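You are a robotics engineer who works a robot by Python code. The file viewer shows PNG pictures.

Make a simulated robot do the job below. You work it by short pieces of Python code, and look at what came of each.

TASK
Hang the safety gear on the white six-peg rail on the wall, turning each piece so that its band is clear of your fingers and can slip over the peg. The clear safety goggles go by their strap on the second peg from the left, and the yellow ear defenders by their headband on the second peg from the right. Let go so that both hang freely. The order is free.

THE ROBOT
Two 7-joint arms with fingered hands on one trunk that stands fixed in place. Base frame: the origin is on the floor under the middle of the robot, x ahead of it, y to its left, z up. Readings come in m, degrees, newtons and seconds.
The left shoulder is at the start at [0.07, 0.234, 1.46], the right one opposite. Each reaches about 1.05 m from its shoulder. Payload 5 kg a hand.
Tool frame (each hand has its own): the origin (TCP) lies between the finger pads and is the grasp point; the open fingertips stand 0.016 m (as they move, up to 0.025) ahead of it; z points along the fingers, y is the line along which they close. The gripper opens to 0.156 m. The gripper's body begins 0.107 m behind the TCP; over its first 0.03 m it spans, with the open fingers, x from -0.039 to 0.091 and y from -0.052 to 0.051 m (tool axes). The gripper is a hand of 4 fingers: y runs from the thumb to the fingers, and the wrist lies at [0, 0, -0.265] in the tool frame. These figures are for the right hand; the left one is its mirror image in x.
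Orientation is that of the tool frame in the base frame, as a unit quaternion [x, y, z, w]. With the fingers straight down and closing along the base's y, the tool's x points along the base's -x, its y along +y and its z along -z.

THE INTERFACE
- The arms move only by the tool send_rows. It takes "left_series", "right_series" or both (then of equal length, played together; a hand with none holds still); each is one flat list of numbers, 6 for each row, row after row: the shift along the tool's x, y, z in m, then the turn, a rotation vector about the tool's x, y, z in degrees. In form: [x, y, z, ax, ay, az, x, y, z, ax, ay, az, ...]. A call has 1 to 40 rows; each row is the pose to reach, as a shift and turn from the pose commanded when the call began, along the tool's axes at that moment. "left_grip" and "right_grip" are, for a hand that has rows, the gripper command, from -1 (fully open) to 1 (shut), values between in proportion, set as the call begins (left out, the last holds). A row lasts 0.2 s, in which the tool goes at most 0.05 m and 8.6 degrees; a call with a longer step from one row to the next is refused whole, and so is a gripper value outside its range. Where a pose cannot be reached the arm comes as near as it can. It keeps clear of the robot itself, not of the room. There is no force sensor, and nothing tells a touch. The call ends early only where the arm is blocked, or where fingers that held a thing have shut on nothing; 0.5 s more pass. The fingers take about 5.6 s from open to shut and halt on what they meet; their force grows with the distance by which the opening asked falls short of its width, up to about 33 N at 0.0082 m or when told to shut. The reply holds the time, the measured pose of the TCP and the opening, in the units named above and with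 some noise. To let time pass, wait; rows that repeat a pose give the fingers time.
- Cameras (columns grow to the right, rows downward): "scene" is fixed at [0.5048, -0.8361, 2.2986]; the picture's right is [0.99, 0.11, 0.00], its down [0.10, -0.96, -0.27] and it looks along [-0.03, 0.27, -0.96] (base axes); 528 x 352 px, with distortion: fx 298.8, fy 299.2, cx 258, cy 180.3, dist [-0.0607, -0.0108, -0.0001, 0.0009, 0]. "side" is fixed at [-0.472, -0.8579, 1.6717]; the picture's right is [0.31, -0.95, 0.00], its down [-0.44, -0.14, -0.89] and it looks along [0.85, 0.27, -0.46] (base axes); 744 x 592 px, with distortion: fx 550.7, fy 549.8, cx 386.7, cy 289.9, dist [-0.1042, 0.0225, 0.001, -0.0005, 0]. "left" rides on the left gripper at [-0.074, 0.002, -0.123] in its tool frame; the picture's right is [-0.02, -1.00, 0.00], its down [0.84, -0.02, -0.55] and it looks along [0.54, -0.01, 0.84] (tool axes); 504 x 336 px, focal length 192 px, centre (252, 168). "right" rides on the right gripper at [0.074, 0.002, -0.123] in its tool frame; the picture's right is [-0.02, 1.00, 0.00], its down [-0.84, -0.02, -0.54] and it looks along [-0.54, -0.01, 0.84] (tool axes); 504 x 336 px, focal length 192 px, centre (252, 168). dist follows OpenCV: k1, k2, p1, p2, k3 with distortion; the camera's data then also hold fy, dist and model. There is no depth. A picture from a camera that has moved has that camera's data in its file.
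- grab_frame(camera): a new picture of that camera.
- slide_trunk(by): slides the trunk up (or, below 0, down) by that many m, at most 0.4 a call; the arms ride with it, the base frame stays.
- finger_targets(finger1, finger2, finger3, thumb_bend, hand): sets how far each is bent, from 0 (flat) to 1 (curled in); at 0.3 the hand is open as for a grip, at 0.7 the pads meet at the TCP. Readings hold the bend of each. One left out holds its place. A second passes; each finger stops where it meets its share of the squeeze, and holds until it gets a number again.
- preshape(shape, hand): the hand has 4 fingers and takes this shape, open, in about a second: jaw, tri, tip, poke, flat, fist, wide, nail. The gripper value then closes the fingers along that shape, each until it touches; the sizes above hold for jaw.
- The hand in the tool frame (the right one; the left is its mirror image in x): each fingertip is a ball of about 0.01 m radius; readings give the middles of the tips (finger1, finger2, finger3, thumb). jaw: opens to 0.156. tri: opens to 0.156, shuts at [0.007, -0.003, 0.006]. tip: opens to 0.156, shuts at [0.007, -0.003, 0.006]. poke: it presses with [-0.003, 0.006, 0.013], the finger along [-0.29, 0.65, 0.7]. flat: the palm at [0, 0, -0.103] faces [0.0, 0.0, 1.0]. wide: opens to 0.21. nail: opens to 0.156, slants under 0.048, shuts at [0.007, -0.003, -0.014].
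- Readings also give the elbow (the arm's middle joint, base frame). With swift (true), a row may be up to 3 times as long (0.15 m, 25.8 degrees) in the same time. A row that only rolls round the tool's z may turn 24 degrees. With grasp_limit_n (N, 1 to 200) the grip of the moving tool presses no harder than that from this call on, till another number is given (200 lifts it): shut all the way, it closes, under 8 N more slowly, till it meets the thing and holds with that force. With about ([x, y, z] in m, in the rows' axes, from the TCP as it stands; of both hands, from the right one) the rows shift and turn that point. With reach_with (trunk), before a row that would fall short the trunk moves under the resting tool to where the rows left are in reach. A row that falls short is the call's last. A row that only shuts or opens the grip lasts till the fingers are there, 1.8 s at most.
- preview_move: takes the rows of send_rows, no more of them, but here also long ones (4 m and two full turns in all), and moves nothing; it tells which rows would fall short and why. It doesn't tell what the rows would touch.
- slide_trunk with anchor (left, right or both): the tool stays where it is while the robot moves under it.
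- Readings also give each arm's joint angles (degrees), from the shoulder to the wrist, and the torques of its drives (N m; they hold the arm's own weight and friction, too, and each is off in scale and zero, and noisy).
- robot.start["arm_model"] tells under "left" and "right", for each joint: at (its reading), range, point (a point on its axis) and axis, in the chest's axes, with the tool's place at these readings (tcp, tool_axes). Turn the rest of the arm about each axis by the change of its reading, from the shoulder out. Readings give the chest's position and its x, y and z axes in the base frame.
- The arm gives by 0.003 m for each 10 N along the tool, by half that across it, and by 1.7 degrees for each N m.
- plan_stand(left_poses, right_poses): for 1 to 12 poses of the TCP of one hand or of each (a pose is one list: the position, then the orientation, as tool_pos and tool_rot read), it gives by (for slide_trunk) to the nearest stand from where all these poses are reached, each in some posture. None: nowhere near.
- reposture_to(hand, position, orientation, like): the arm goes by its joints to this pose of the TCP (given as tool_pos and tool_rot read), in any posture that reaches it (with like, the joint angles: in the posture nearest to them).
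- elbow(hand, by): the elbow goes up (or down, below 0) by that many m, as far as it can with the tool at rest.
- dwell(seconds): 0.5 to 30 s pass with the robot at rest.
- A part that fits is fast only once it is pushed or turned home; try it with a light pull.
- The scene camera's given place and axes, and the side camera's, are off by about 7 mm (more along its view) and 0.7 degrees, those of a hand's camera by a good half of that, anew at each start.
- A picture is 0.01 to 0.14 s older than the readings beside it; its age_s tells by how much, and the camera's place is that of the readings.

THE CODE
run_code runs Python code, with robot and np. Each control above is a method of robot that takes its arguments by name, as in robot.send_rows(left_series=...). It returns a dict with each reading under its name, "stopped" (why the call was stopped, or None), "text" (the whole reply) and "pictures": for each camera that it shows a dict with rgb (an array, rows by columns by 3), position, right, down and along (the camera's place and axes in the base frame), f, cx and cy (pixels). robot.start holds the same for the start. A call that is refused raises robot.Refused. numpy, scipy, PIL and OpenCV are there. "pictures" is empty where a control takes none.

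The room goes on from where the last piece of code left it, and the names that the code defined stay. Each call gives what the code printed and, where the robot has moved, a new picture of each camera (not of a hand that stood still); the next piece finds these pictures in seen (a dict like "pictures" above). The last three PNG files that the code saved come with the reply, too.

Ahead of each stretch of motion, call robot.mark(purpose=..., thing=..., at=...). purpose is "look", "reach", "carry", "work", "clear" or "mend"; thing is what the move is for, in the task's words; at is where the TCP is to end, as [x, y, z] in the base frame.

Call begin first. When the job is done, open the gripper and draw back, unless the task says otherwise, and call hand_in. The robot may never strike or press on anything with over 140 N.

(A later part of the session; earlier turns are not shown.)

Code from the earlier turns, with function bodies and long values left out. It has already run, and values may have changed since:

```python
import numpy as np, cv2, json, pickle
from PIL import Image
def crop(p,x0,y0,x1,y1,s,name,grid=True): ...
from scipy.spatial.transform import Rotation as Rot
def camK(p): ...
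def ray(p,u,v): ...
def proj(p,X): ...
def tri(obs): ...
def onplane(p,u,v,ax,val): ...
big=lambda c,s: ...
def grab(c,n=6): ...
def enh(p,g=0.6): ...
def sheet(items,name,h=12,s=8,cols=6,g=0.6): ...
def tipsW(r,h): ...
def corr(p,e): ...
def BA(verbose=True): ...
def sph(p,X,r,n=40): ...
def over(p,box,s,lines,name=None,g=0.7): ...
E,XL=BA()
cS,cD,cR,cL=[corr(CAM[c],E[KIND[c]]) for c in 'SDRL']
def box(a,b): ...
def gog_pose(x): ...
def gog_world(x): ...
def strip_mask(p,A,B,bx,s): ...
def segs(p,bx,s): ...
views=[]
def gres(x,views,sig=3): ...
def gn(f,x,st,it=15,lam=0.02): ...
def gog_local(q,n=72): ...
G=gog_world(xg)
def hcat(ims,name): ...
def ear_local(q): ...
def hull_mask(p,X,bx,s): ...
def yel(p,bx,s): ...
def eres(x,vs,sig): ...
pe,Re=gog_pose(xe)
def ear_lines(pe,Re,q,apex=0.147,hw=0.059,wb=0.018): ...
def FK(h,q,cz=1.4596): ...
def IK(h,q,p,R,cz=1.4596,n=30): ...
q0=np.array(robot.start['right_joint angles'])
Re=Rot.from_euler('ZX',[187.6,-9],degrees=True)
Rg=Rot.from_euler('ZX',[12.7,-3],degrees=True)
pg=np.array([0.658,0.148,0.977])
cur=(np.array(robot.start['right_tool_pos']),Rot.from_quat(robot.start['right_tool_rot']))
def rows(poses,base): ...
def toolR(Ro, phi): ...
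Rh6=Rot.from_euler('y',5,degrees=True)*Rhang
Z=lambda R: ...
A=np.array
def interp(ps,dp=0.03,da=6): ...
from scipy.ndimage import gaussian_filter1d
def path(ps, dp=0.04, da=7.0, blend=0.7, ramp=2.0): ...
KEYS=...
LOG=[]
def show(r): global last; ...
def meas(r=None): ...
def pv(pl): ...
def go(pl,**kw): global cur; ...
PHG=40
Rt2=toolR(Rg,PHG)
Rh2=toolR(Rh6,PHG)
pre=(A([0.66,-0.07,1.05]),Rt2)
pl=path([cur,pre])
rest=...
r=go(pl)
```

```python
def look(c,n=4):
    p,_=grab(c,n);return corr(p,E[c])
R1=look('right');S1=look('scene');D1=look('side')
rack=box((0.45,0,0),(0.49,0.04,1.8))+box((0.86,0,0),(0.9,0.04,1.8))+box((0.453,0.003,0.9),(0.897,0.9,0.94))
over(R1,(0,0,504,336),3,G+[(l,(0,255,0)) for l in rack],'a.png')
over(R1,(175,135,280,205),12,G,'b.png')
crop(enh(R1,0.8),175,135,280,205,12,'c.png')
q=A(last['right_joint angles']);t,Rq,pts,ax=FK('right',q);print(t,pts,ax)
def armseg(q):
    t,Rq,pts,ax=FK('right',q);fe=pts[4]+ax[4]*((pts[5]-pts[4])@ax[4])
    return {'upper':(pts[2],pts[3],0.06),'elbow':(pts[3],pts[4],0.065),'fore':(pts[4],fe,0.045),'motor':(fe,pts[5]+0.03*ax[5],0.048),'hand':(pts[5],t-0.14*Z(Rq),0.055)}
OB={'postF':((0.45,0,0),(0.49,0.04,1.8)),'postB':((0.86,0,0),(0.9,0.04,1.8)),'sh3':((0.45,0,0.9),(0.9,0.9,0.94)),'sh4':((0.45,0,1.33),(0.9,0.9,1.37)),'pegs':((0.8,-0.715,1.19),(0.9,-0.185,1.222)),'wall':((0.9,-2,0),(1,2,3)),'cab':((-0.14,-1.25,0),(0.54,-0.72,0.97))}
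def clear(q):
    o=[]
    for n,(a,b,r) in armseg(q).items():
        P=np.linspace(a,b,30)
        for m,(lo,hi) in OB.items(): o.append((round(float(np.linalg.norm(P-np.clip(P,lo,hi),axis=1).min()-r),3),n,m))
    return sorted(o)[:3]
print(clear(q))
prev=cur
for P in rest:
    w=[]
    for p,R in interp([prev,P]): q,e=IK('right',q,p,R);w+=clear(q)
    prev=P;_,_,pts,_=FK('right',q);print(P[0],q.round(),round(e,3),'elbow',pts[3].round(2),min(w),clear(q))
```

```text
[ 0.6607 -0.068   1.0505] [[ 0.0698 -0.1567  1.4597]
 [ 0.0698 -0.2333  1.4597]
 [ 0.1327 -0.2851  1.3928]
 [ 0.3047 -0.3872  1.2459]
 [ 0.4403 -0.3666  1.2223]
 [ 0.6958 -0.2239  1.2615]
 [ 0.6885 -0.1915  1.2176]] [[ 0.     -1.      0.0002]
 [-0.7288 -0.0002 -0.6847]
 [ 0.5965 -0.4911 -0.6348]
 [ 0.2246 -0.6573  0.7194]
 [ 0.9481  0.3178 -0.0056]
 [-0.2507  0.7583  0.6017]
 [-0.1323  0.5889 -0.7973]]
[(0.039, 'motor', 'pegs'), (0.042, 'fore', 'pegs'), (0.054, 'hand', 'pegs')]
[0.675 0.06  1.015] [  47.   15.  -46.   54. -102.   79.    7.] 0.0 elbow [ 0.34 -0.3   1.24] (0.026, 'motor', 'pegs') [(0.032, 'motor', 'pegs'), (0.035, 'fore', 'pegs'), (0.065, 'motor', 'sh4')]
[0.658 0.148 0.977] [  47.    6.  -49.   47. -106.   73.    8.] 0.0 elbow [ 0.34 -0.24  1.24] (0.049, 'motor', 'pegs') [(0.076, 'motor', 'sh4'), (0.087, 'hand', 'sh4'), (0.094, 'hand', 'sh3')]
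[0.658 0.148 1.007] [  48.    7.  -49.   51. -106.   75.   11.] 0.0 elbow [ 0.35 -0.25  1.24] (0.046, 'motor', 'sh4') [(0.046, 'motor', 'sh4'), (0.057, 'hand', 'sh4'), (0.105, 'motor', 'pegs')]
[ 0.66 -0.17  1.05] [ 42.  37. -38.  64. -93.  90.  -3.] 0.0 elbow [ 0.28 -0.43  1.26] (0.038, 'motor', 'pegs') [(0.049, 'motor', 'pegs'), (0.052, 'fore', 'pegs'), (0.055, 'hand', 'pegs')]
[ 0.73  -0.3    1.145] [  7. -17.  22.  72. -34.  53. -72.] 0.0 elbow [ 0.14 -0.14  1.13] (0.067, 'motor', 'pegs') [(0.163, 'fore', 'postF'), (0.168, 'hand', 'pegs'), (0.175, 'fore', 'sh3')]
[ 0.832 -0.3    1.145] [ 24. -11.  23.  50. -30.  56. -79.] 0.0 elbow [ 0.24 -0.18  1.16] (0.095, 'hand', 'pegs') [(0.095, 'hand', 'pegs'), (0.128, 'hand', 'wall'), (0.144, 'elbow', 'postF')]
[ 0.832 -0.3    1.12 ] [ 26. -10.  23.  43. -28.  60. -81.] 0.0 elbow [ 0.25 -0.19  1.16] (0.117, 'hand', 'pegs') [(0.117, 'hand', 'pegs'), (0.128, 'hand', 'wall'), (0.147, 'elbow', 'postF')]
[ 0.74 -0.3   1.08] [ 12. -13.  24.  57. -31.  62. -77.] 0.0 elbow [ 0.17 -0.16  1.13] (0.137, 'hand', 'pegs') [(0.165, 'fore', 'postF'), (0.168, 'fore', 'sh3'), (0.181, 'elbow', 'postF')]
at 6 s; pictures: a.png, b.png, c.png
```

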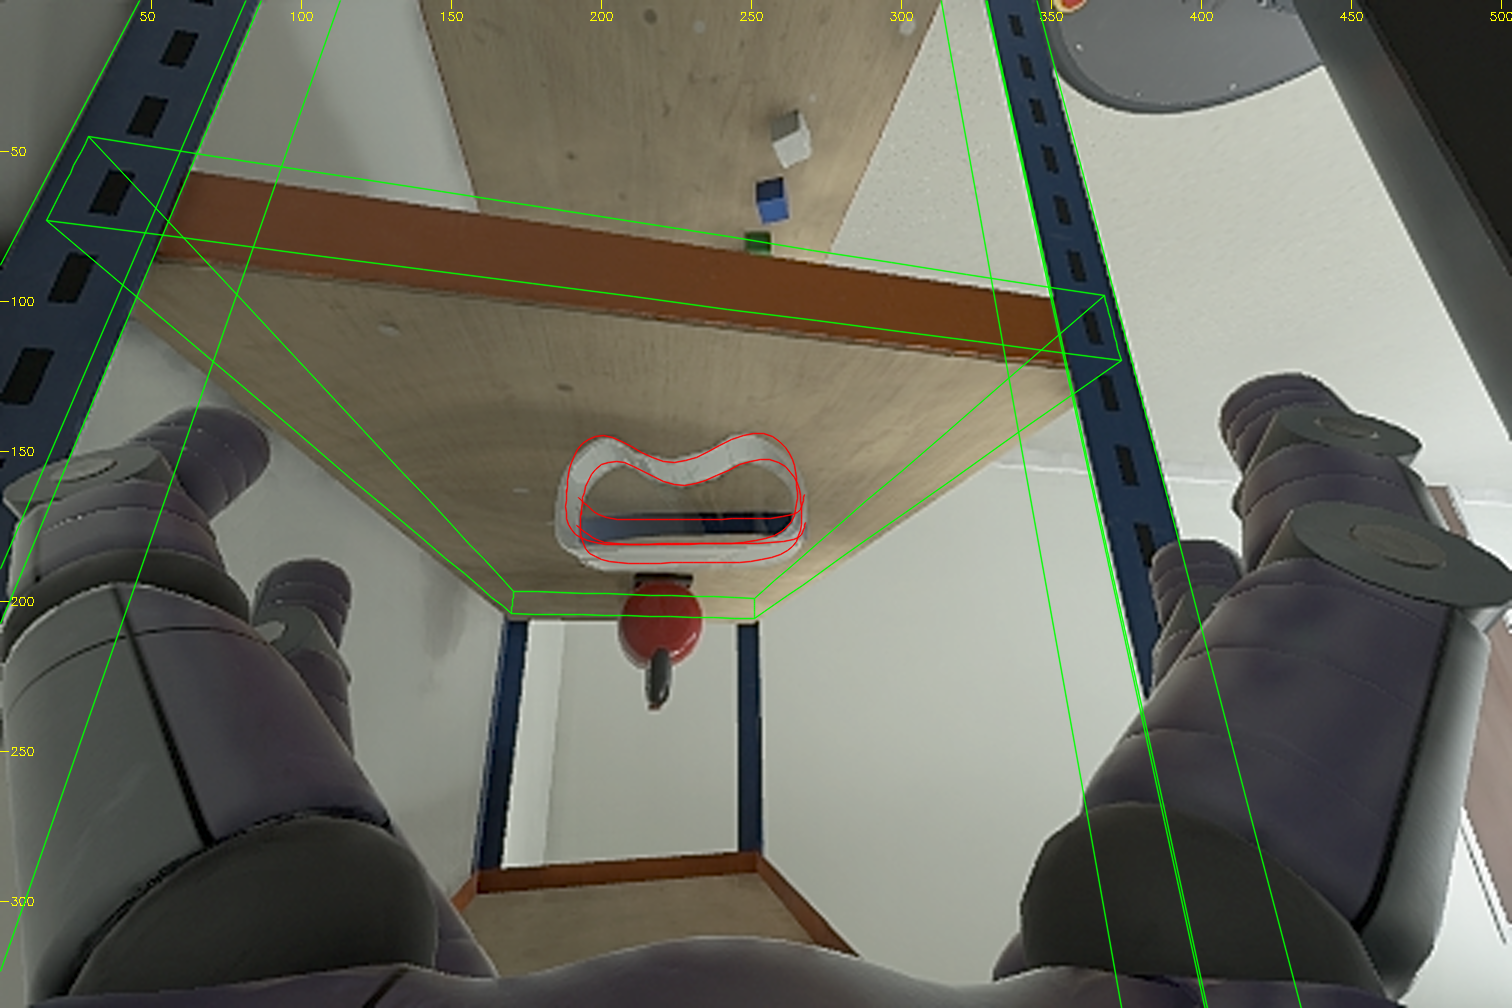

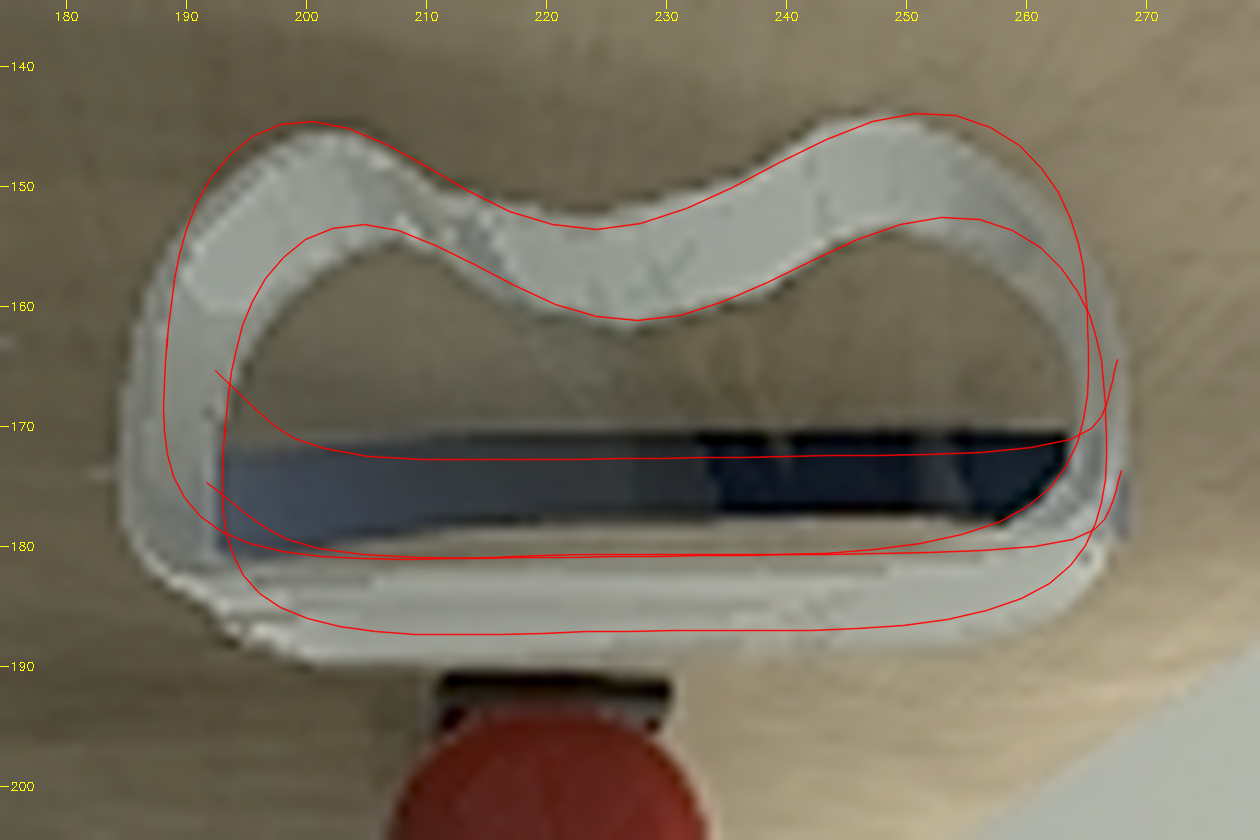

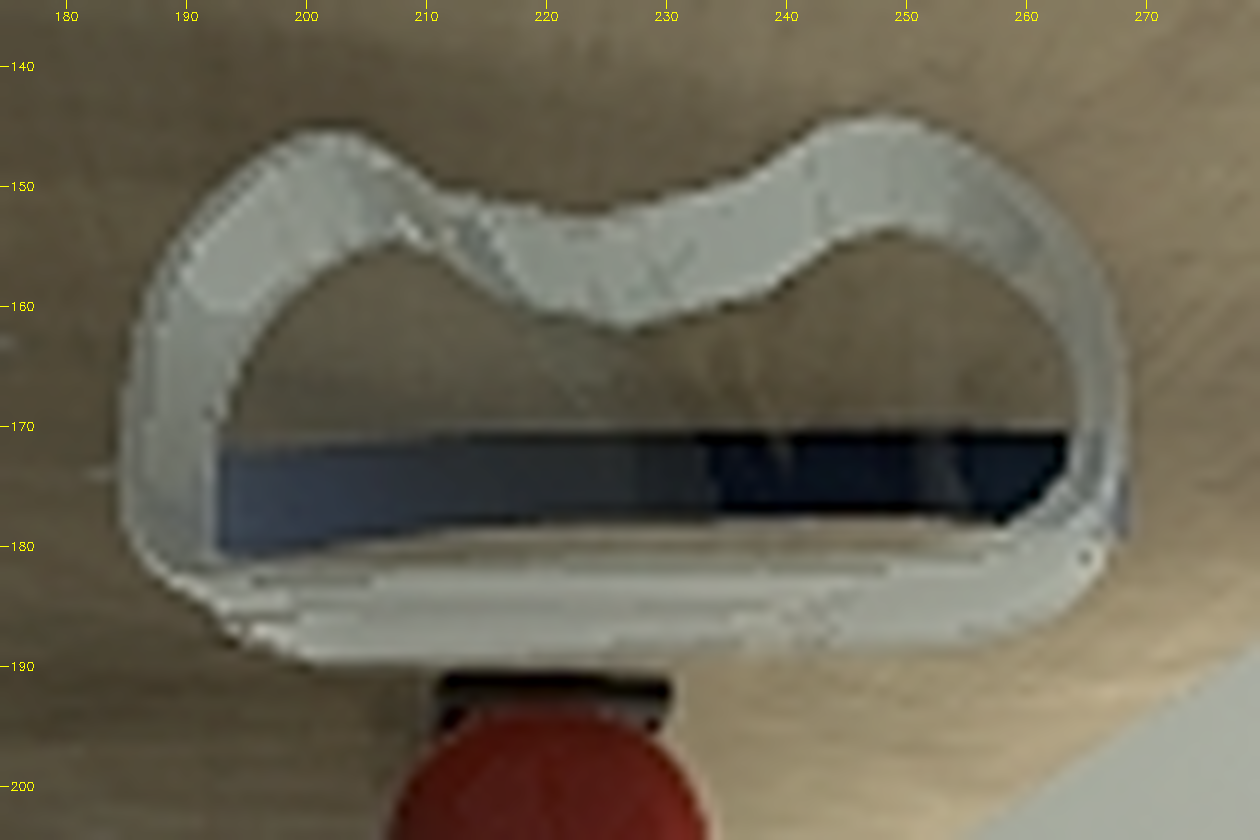

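```python
from scipy.interpolate import CubicSpline
ang=np.radians([-90,-60,-42,-32,-17,0,17,28,45,65,90])
def gog_local(q,n=72):
    k1,d,k2,Ls,ws,sc,bul,es,w0=q[:9];rad=q[9:20]
    cs=CubicSpline(ang,rad,bc_type='clamped');t=np.radians(np.linspace(-90,90,46))
    u=cs(t)*np.cos(t);w=cs(t)*np.sin(t);u=np.r_[u,-u[::-1]];w=np.r_[w,w[::-1]]
    F=np.stack([u,k1*(u/0.075)**2,w],1);B=np.stack([u*sc,d+k2*(u/0.075)**2,w*sc],1)
    s=np.linspace(0,np.pi,31);rr=(np.abs(np.cos(s))**es+np.abs(np.sin(s))**es)**(-1/es)
    su=(rad[5]*sc+bul)*rr*np.cos(s);sv=d+k2+Ls*rr*np.sin(s)
    return F,B,np.stack([su,sv,su*0+w0+ws/2],1),np.stack([su,sv,su*0+w0-ws/2],1)
bx=(178,138,276,190);s=4;fr,st=segs(R1,bx,s)
im=cv2.resize(R1['rgb'][bx[1]:bx[3],bx[0]:bx[2]].astype(np.float32),None,fx=s,fy=s,interpolation=cv2.INTER_CUBIC)
views2=views+[(R1,bx,s,fr.astype(float),st.astype(float),np.ones(fr.shape))]
def gres(x,views,sig=3):
    F,B,S1_,S2_=gog_world(x);r=[]
    for p,bx,s,fr,st,W in views:
        k=int(round(0.001*p['f']/np.linalg.norm(p['position']-x[:3])*s))*2+1;ke=cv2.getStructuringElement(cv2.MORPH_ELLIPSE,(k,k))
        mf=cv2.dilate(strip_mask(p,F,B,bx,s),ke);ms=strip_mask(p,S1_,S2_,bx,s)*(1-mf)
        for m,o in((mf,fr),(ms,st)): r.append(cv2.GaussianBlur((m-o)*W,(0,0),sig)[::3,::3].ravel())
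    r.append([(x[2]-0.982)/0.001])
    return np.concatenate(r)
xg=[0.67,0.097,0.982,12.7,-4, 0.03,0.045,0.033,0.063,0.02,1.0,0.002,3.5,0.0, 0.012,0.018,0.047,0.06,0.069,0.075,0.077,0.07,0.052,0.041,0.037]
stp=[.001]*3+[1,1]+[.001]*5+[.01,.001,.2,.001]+[.001]*11
for sig in(8,3):
    xg,c=gn(lambda x:gres(x,views2,sig),xg,stp,lam=0.3,it=12);print(xg,c)
G=gog_world(xg);print([(g.min(0),g.max(0)) for g in G])
hcat([over(p,bx,8,G) for p,bx,*_ in views],'a.png');over(R1,(175,135,280,205),10,G,'b.png')
print(gog_local(xg[5:])[0][8:36:2])
print('shelf edge',tri([(R1,52,86.5),(cD,255.3,270.5)]))
```

```text
[ 0.6697  0.0979  0.9827 13.037   0.9082  0.0319  0.039   0.0395  0.058   0.0229  1.0707  0.001   6.0121 -0.0118  0.0141  0.0129  0.0345  0.0591  0.0698
  0.0734  0.0691  0.0634  0.0504  0.0407  0.0373] 368.3822229179406
[ 0.6699  0.0976  0.9818 13.2248  0.6842  0.0329  0.0393  0.0403  0.0579  0.023   1.0721  0.0005  6.2872 -0.0109  0.0109  0.0131  0.0293  0.0565  0.0695
  0.0729  0.0696  0.0643  0.0518  0.042   0.0386] 928.9297490541123
[(array([0.5919, 0.0948, 0.9518]), array([0.7337, 0.1444, 1.0204])), (array([0.5762, 0.1332, 0.9501]), array([0.7283, 0.1906, 1.0236])), (array([0.5673, 0.157 , 0.9834]), array([0.7282, 0.2431, 0.9841])), (array([0.5673, 0.1573, 0.9604]), array([0.7282, 0.2433, 0.9611]))]
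[[ 0.0071  0.0003 -0.0114]
 [ 0.0109  0.0007 -0.013 ]
 [ 0.0218  0.0028 -0.0196]
 [ 0.0428  0.0107 -0.0289]
 [ 0.0589  0.0203 -0.0287]
 [ 0.0658  0.0253 -0.0214]
 [ 0.0701  0.0287 -0.0124]
 [ 0.0727  0.0309 -0.0025]
 [ 0.0721  0.0304  0.0076]
 [ 0.0685  0.0274  0.0171]
 [ 0.0626  0.0229  0.0253]
 [ 0.0546  0.0174  0.0315]
 [ 0.0449  0.0118  0.0351]
 [ 0.0355  0.0074  0.0367]]
shelf edge (array([0.8678, 0.0098, 0.9418]), [[0.1, -3.3], [-0.6, -1.0]])
at 6 s; pictures: a.png, b.png
```

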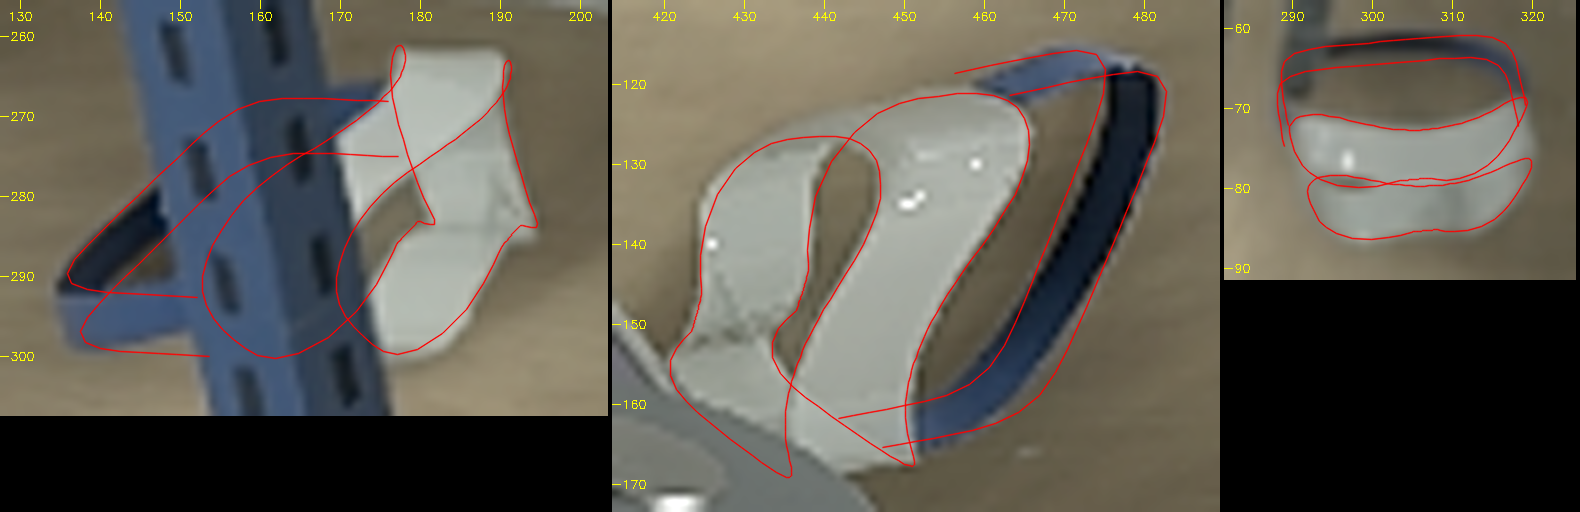

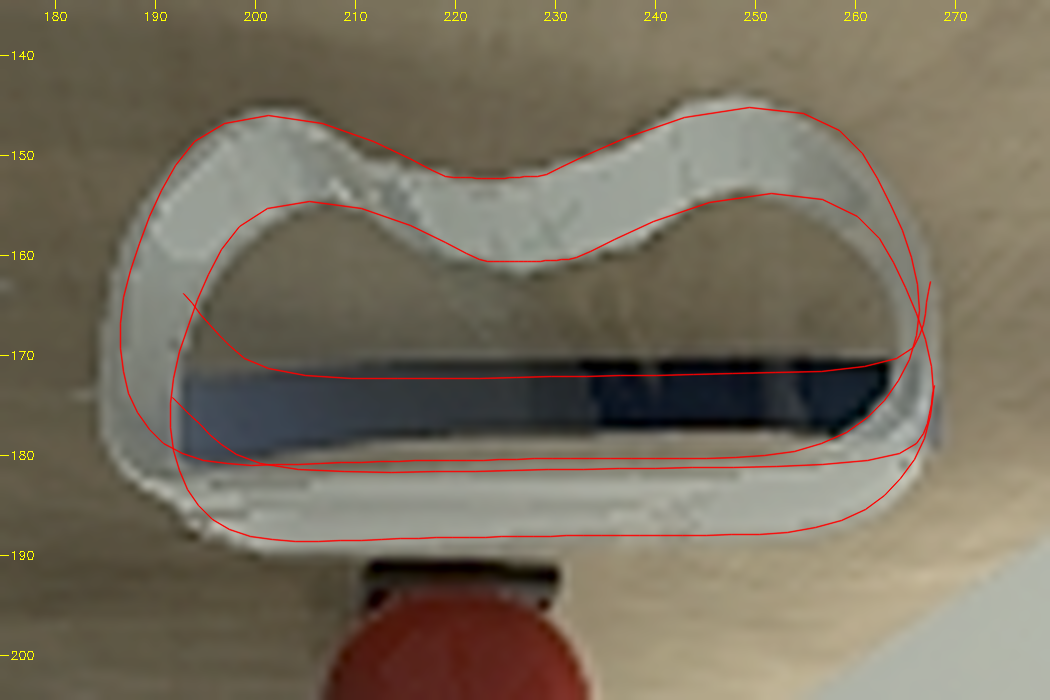

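```python
Rg=Rot.from_euler('ZX',[13.1,-9],degrees=True);PHG=43
Rt2=toolR(Rg,PHG);Rh2=toolR(Rh6,PHG)
vh=Rot.from_euler('z',13.1,degrees=True).apply([0,1,0])
mid=A([0.6699,0.0976,0.984])+0.057*vh
pg=mid-0.005*Z(Rt2);print(pg)
pl=path([cur,(A([0.667,0.085,1.01]),Rt2),(pg,Rt2)],dp=0.03)
q=A(last['right_joint angles']);w=[]
for p,R in pl: q,e=IK('right',q,p,R);w+=clear(q)
print(len(pl),sorted(w)[:3],clear(q))
t=pv(pl);print(t)
if t.startswith('every row') and min(w)[0]>0.015:
    robot.mark(purpose="reach",thing="clear safety goggles",at=[float(v) for v in pg])
    r=go(pl)
    R2=look('right');S2=look('scene');D2=look('side')
    over(R2,(0,0,504,336),3,G,'a.png');crop(enh(S2,0.8),260,40,360,130,8,'b.png')
```

```text
[0.6576 0.1504 0.9881]
10 [(0.032, 'motor', 'pegs'), (0.035, 'fore', 'pegs'), (0.035, 'motor', 'pegs')] [(0.058, 'motor', 'sh4'), (0.067, 'hand', 'sh4'), (0.102, 'motor', 'postB')]
every row is in reach
right fingertips at the last pose, as now bent (base frame): [[0.552, 0.101, 0.985], [0.543, 0.137, 1.01], [0.767, 0.189, 1.01], [0.775, 0.152, 0.987]]
stopped None
clock 8.6
right_tool_pos [0.6593, 0.1515, 0.9878]
right_tool_rot [0.748, -0.596, -0.229, -0.181]
right_finger_gap 0.2072
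right_bend [0.07, 0.07, 0.07, 0.0]
right_fingertips [[0.0217, 0.1155, -0.0106], [-0.0221, 0.1148, -0.0117], [-0.0228, -0.1152, -0.011], [0.0225, -0.1138, -0.0127]]
right_joint angles [49.3, 5.1, -51.0, 47.6, -107.5, 74.5, 11.5]
right_joint torques [28.75, -5.51, 8.6, 10.44, 1.82, -0.47, -0.05]
right_elbow [0.3523, -0.2393, 1.2478]
left_tool_pos [0.5337, -0.0333, 1.3977]
left_joint torques [23.68, -1.26, 14.51, -3.37, 1.11, 0.16, -0.06]
chest position [0.0008, 0.0, 1.4595]
{"right joints allow a turn about the tool's z of": [160.0, -180.0]}
err [ 0.0017  0.0011 -0.0003] [-0.083   0.1097 -0.1567]
at 9 s; pictures: scene, right, side, a.png, b.png
```

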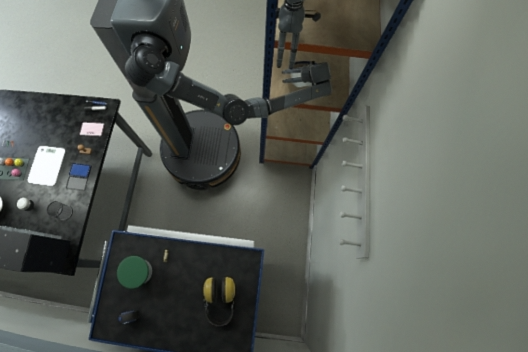

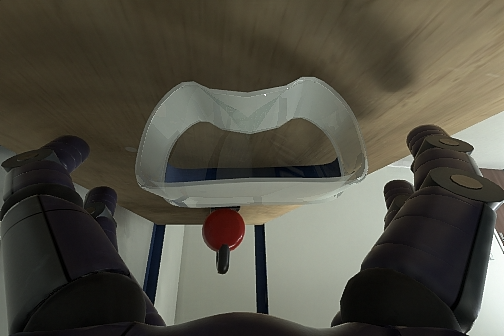

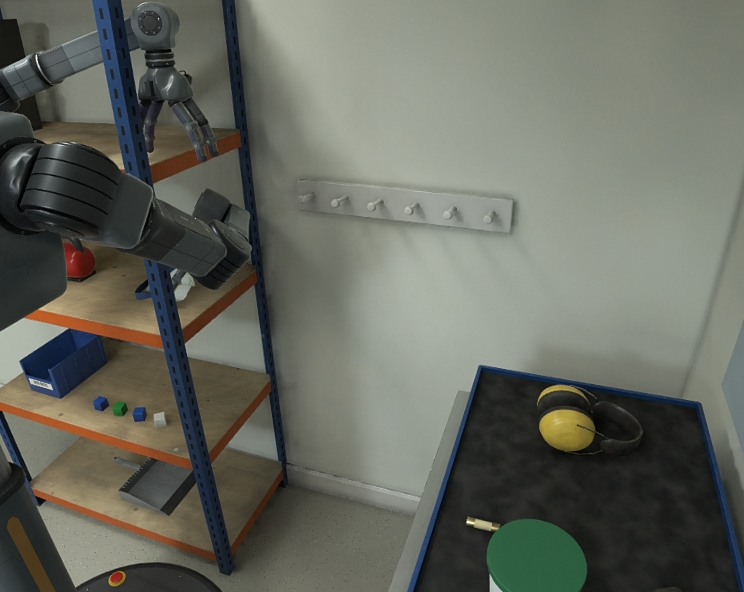

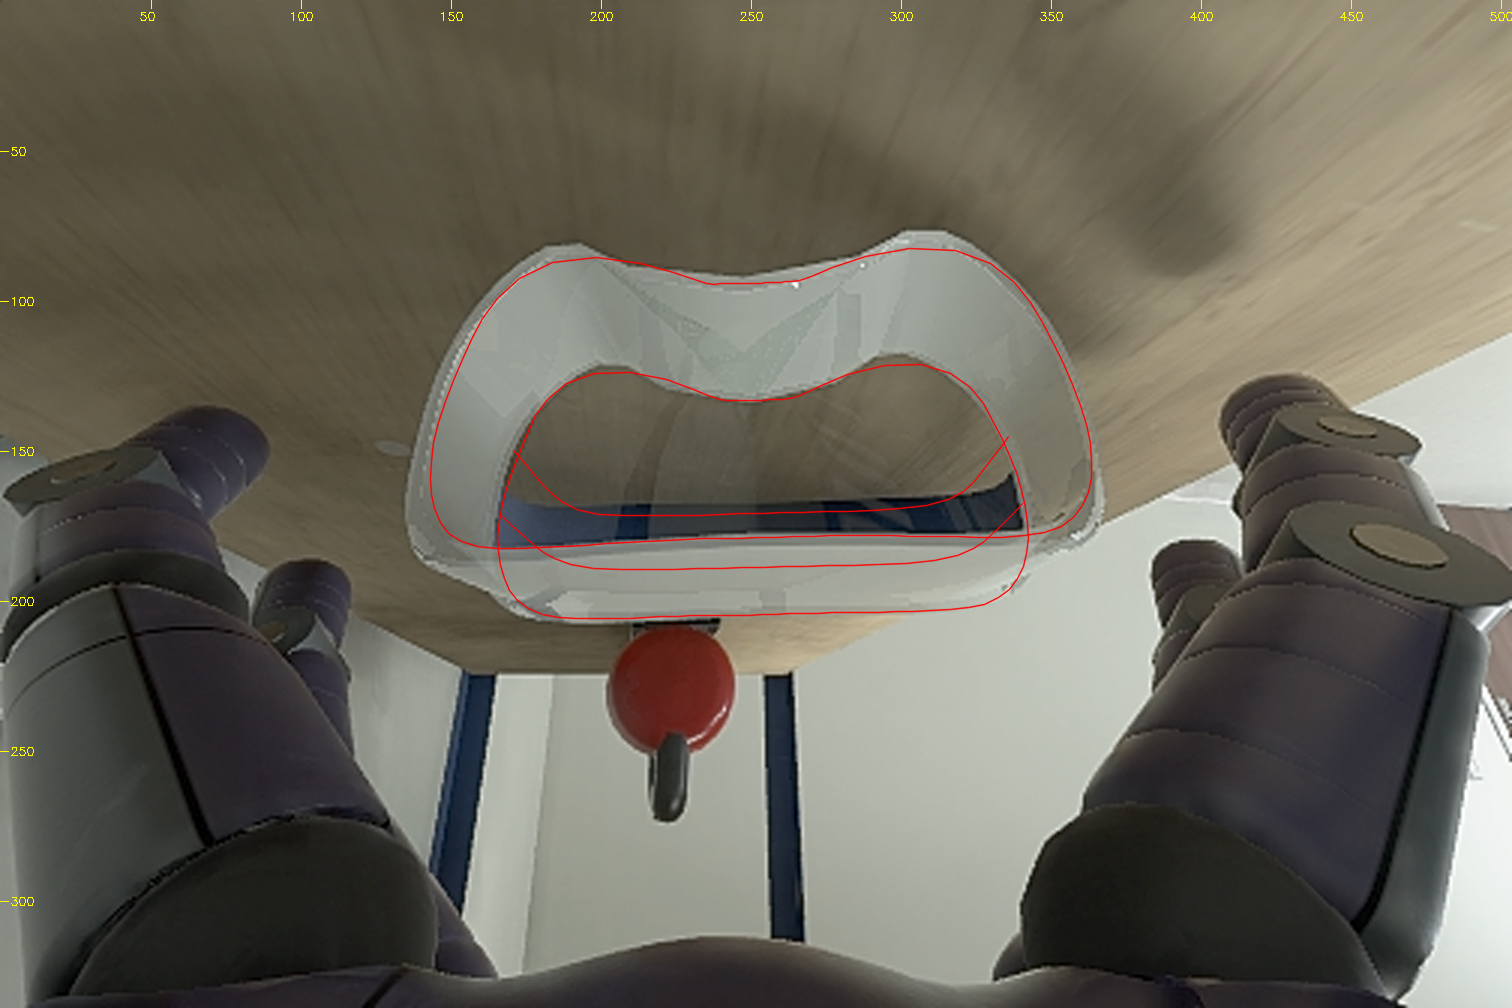

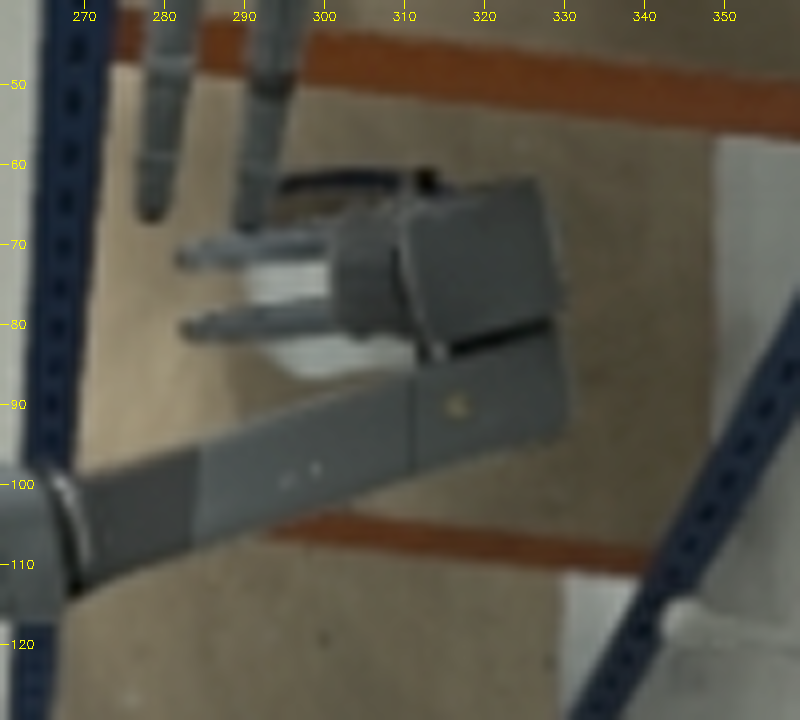

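```python
bx=(125,66,378,206);s=2;fr,st=segs(R2,bx,s);W=np.ones(fr.shape,np.uint8)
cv2.fillPoly(W,[((A([(378,168),(366,176),(340,193),(325,203),(320,206),(378,206)])-bx[:2]+0.5)*s).astype(np.int32)],0)
views3=views2+[(R2,bx,s,fr.astype(float),st.astype(float),W)]
def gres(x,views,sig=3):
    F,B,S1_,S2_=gog_world(x);r=[]
    for p,bx,s,fr,st,W in views:
        k=int(round(0.0017*p['f']/np.linalg.norm(p['position']-pg)*s))*2+1;ke=cv2.getStructuringElement(cv2.MORPH_ELLIPSE,(k,k))
        mf=cv2.dilate(strip_mask(p,F,B,bx,s),ke);ms=strip_mask(p,S1_,S2_,bx,s)*(1-mf)
        for m,o in((mf,fr),(ms,st)): r.append(cv2.GaussianBlur((m-o)*W,(0,0),sig)[::3,::3].ravel())
    r.append([(x[2]-0.992)/0.001])
    return np.concatenate(r)
x2=[0.67,0.097,0.992,13,-8, 0.03,0.04,0.036,0.063,0.02,1.03,0.000,3.5,0.0, 0.018,0.024,0.052,0.063,0.072,0.075,0.074,0.064,0.046,0.037,0.033]
for sig in(8,3):
    x2,c=gn(lambda x:gres(x,views3,sig),x2,stp,lam=0.3,it=12);print(x2,c)
G=gog_world(x2);print([(g.min(0),g.max(0)) for g in G])
pm,Rm=meas()
bl=[pm+Rm.apply([sx*0.022,sy*0.087,0.006]) for sx in(1,-1) for sy in(1,-1)]
over(R2,(80,50,430,240),4,G+[(sph(R2,b,0.01),(0,255,0)) for b in bl],'a.png')
hcat([over(p,bx,8,G) for p,bx,*_ in views],'b.png')
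im=np.full((500,900,3),255,np.uint8)
f=lambda P:np.stack([(np.atleast_2d(P)-pm)@vh*5000+350,250-(np.atleast_2d(P)[:,2]-pm[2])*5000],1).astype(np.int32)
for g in G: cv2.polylines(im,[f(g)],False,(0,0,0))
uh=np.cross(vh,[0,0,1])
for g in G[:2]:
    for P in g[14:36:2]: cv2.putText(im,'%d'%round(1000*abs((P-pm)@uh)),tuple(int(v) for v in f(P)[0]),0,0.4,(0,0,255))
for b in bl: cv2.circle(im,tuple(int(v) for v in f(b)[0]),50,(255,0,0));cv2.polylines(im,[f(A([b,b-0.024*Z(Rm)]))],False,(255,0,0))
Image.fromarray(im).save('c.png')
```

```text
[ 0.6713  0.0957  0.9914 13.2654 -2.0885  0.0369  0.0405  0.0415  0.0592  0.0225  1.099   0.0038  5.2216 -0.0146  0.0198  0.0228  0.0505  0.0667  0.0727
  0.0709  0.0641  0.055   0.0409  0.0327  0.0296] 739.0995444953136
[ 0.6705  0.0969  0.9923 13.0956 -0.8421  0.0339  0.0395  0.04    0.0584  0.0239  1.0862  0.0035  5.536  -0.0177  0.0219  0.0273  0.0564  0.0687  0.0735
  0.0711  0.0631  0.0533  0.0392  0.0314  0.0284] 1641.6224903088707
[(array([0.5932, 0.0943, 0.9538]), array([0.7336, 0.1436, 1.0208])), (array([0.5769, 0.1328, 0.9499]), array([0.7294, 0.189 , 1.0227])), (array([0.5667, 0.156 , 0.9845]), array([0.7311, 0.2424, 0.9854])), (array([0.5668, 0.1556, 0.9607]), array([0.7312, 0.2421, 0.9615]))]
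at 9 s; pictures: a.png, b.png, c.png
```

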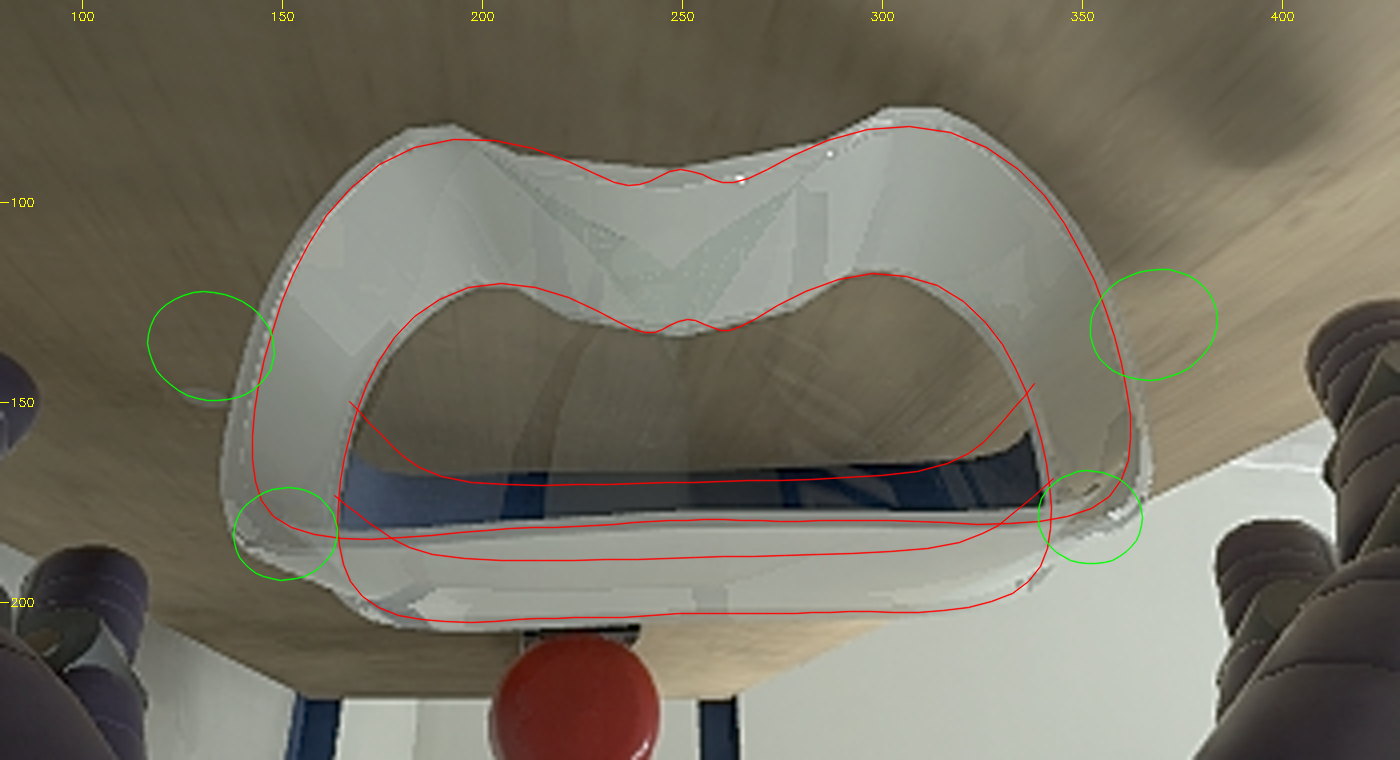

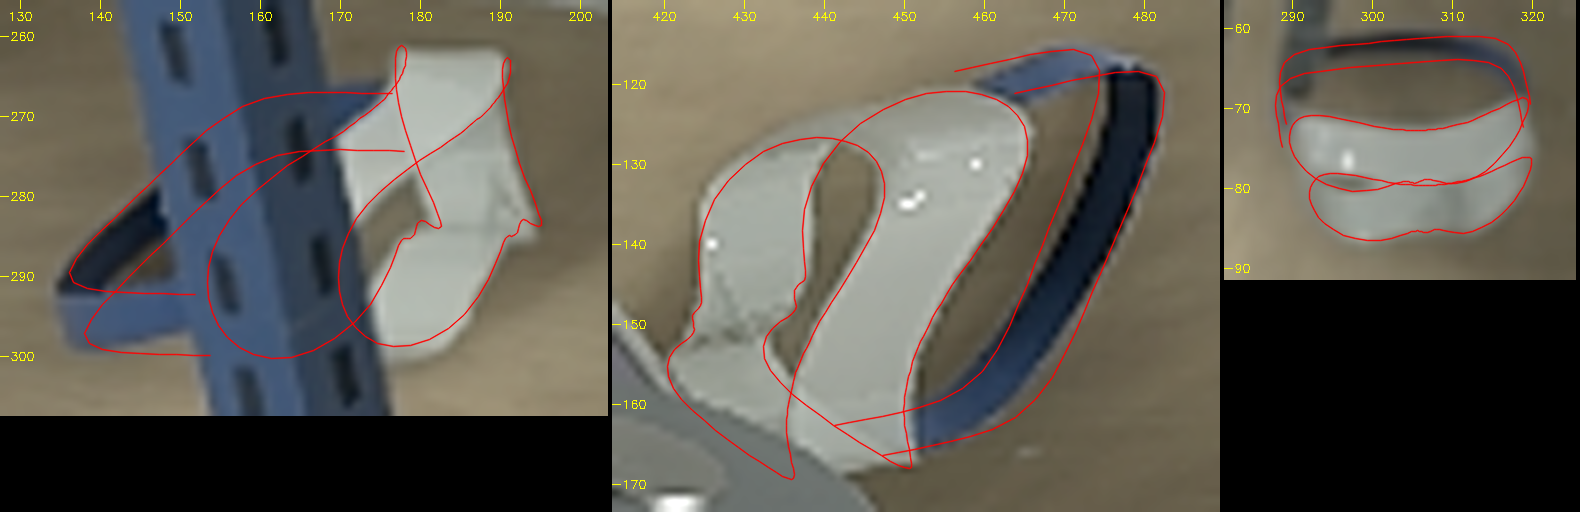

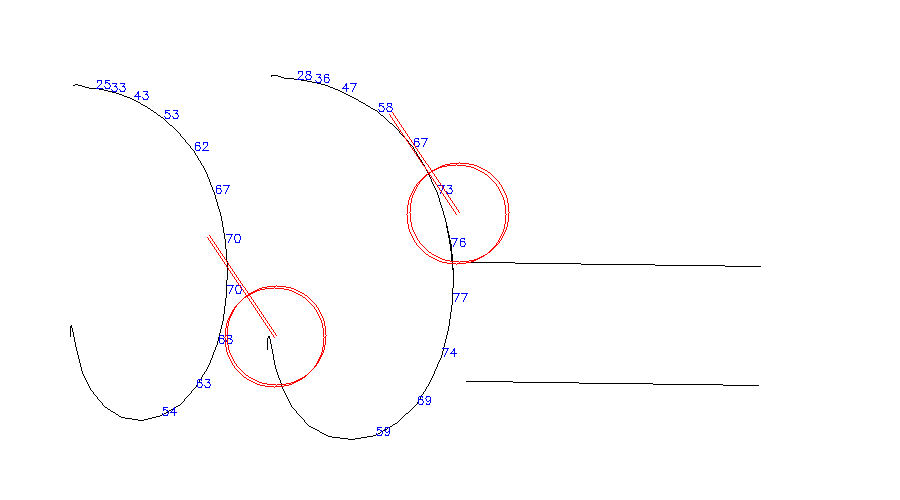

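```python
pg2=pg-0.0055*vh+A([-0.0008,0,-0.002])
robot.mark(purpose="reach",thing="clear safety goggles",at=[float(v) for v in pg2])
r=go([(pg2,Rt2)]*12,right_grip=1.0,grasp_limit_n=12)
R3=look('right');over(R3,(0,0,504,336),3,G,'a.png');
```

```text
stopped None
clock 11.4
right_tool_pos [0.6593, 0.1461, 0.9855]
right_tool_rot [0.748, -0.597, -0.229, -0.181]
right_finger_gap 0.1488
right_bend [0.33, 0.32, 0.32, 0.32]
right_fingertips [[0.0223, 0.0823, 0.0076], [-0.0219, 0.0836, 0.0067], [-0.022, -0.0858, 0.0057], [0.0225, -0.0818, 0.0061]]
right_joint angles [49.0, 5.8, -50.9, 48.1, -107.3, 74.5, 11.2]
right_joint torques [29.1, -4.93, 8.4, 10.75, 1.79, -0.34, -0.04]
right_elbow [0.3508, -0.2436, 1.2437]
left_tool_pos [0.5332, -0.0334, 1.3983]
left_joint torques [23.48, -1.75, 14.67, -3.19, 1.15, -0.01, -0.03]
chest position [0.0008, 0.0003, 1.4595]
{"right joints allow a turn about the tool's z of": [160.0, -180.0]}
err [ 0.0012  0.0011 -0.0006] [-0.1091  0.1305 -0.2424]
at 11 s; pictures: scene, right, side, a.png
```

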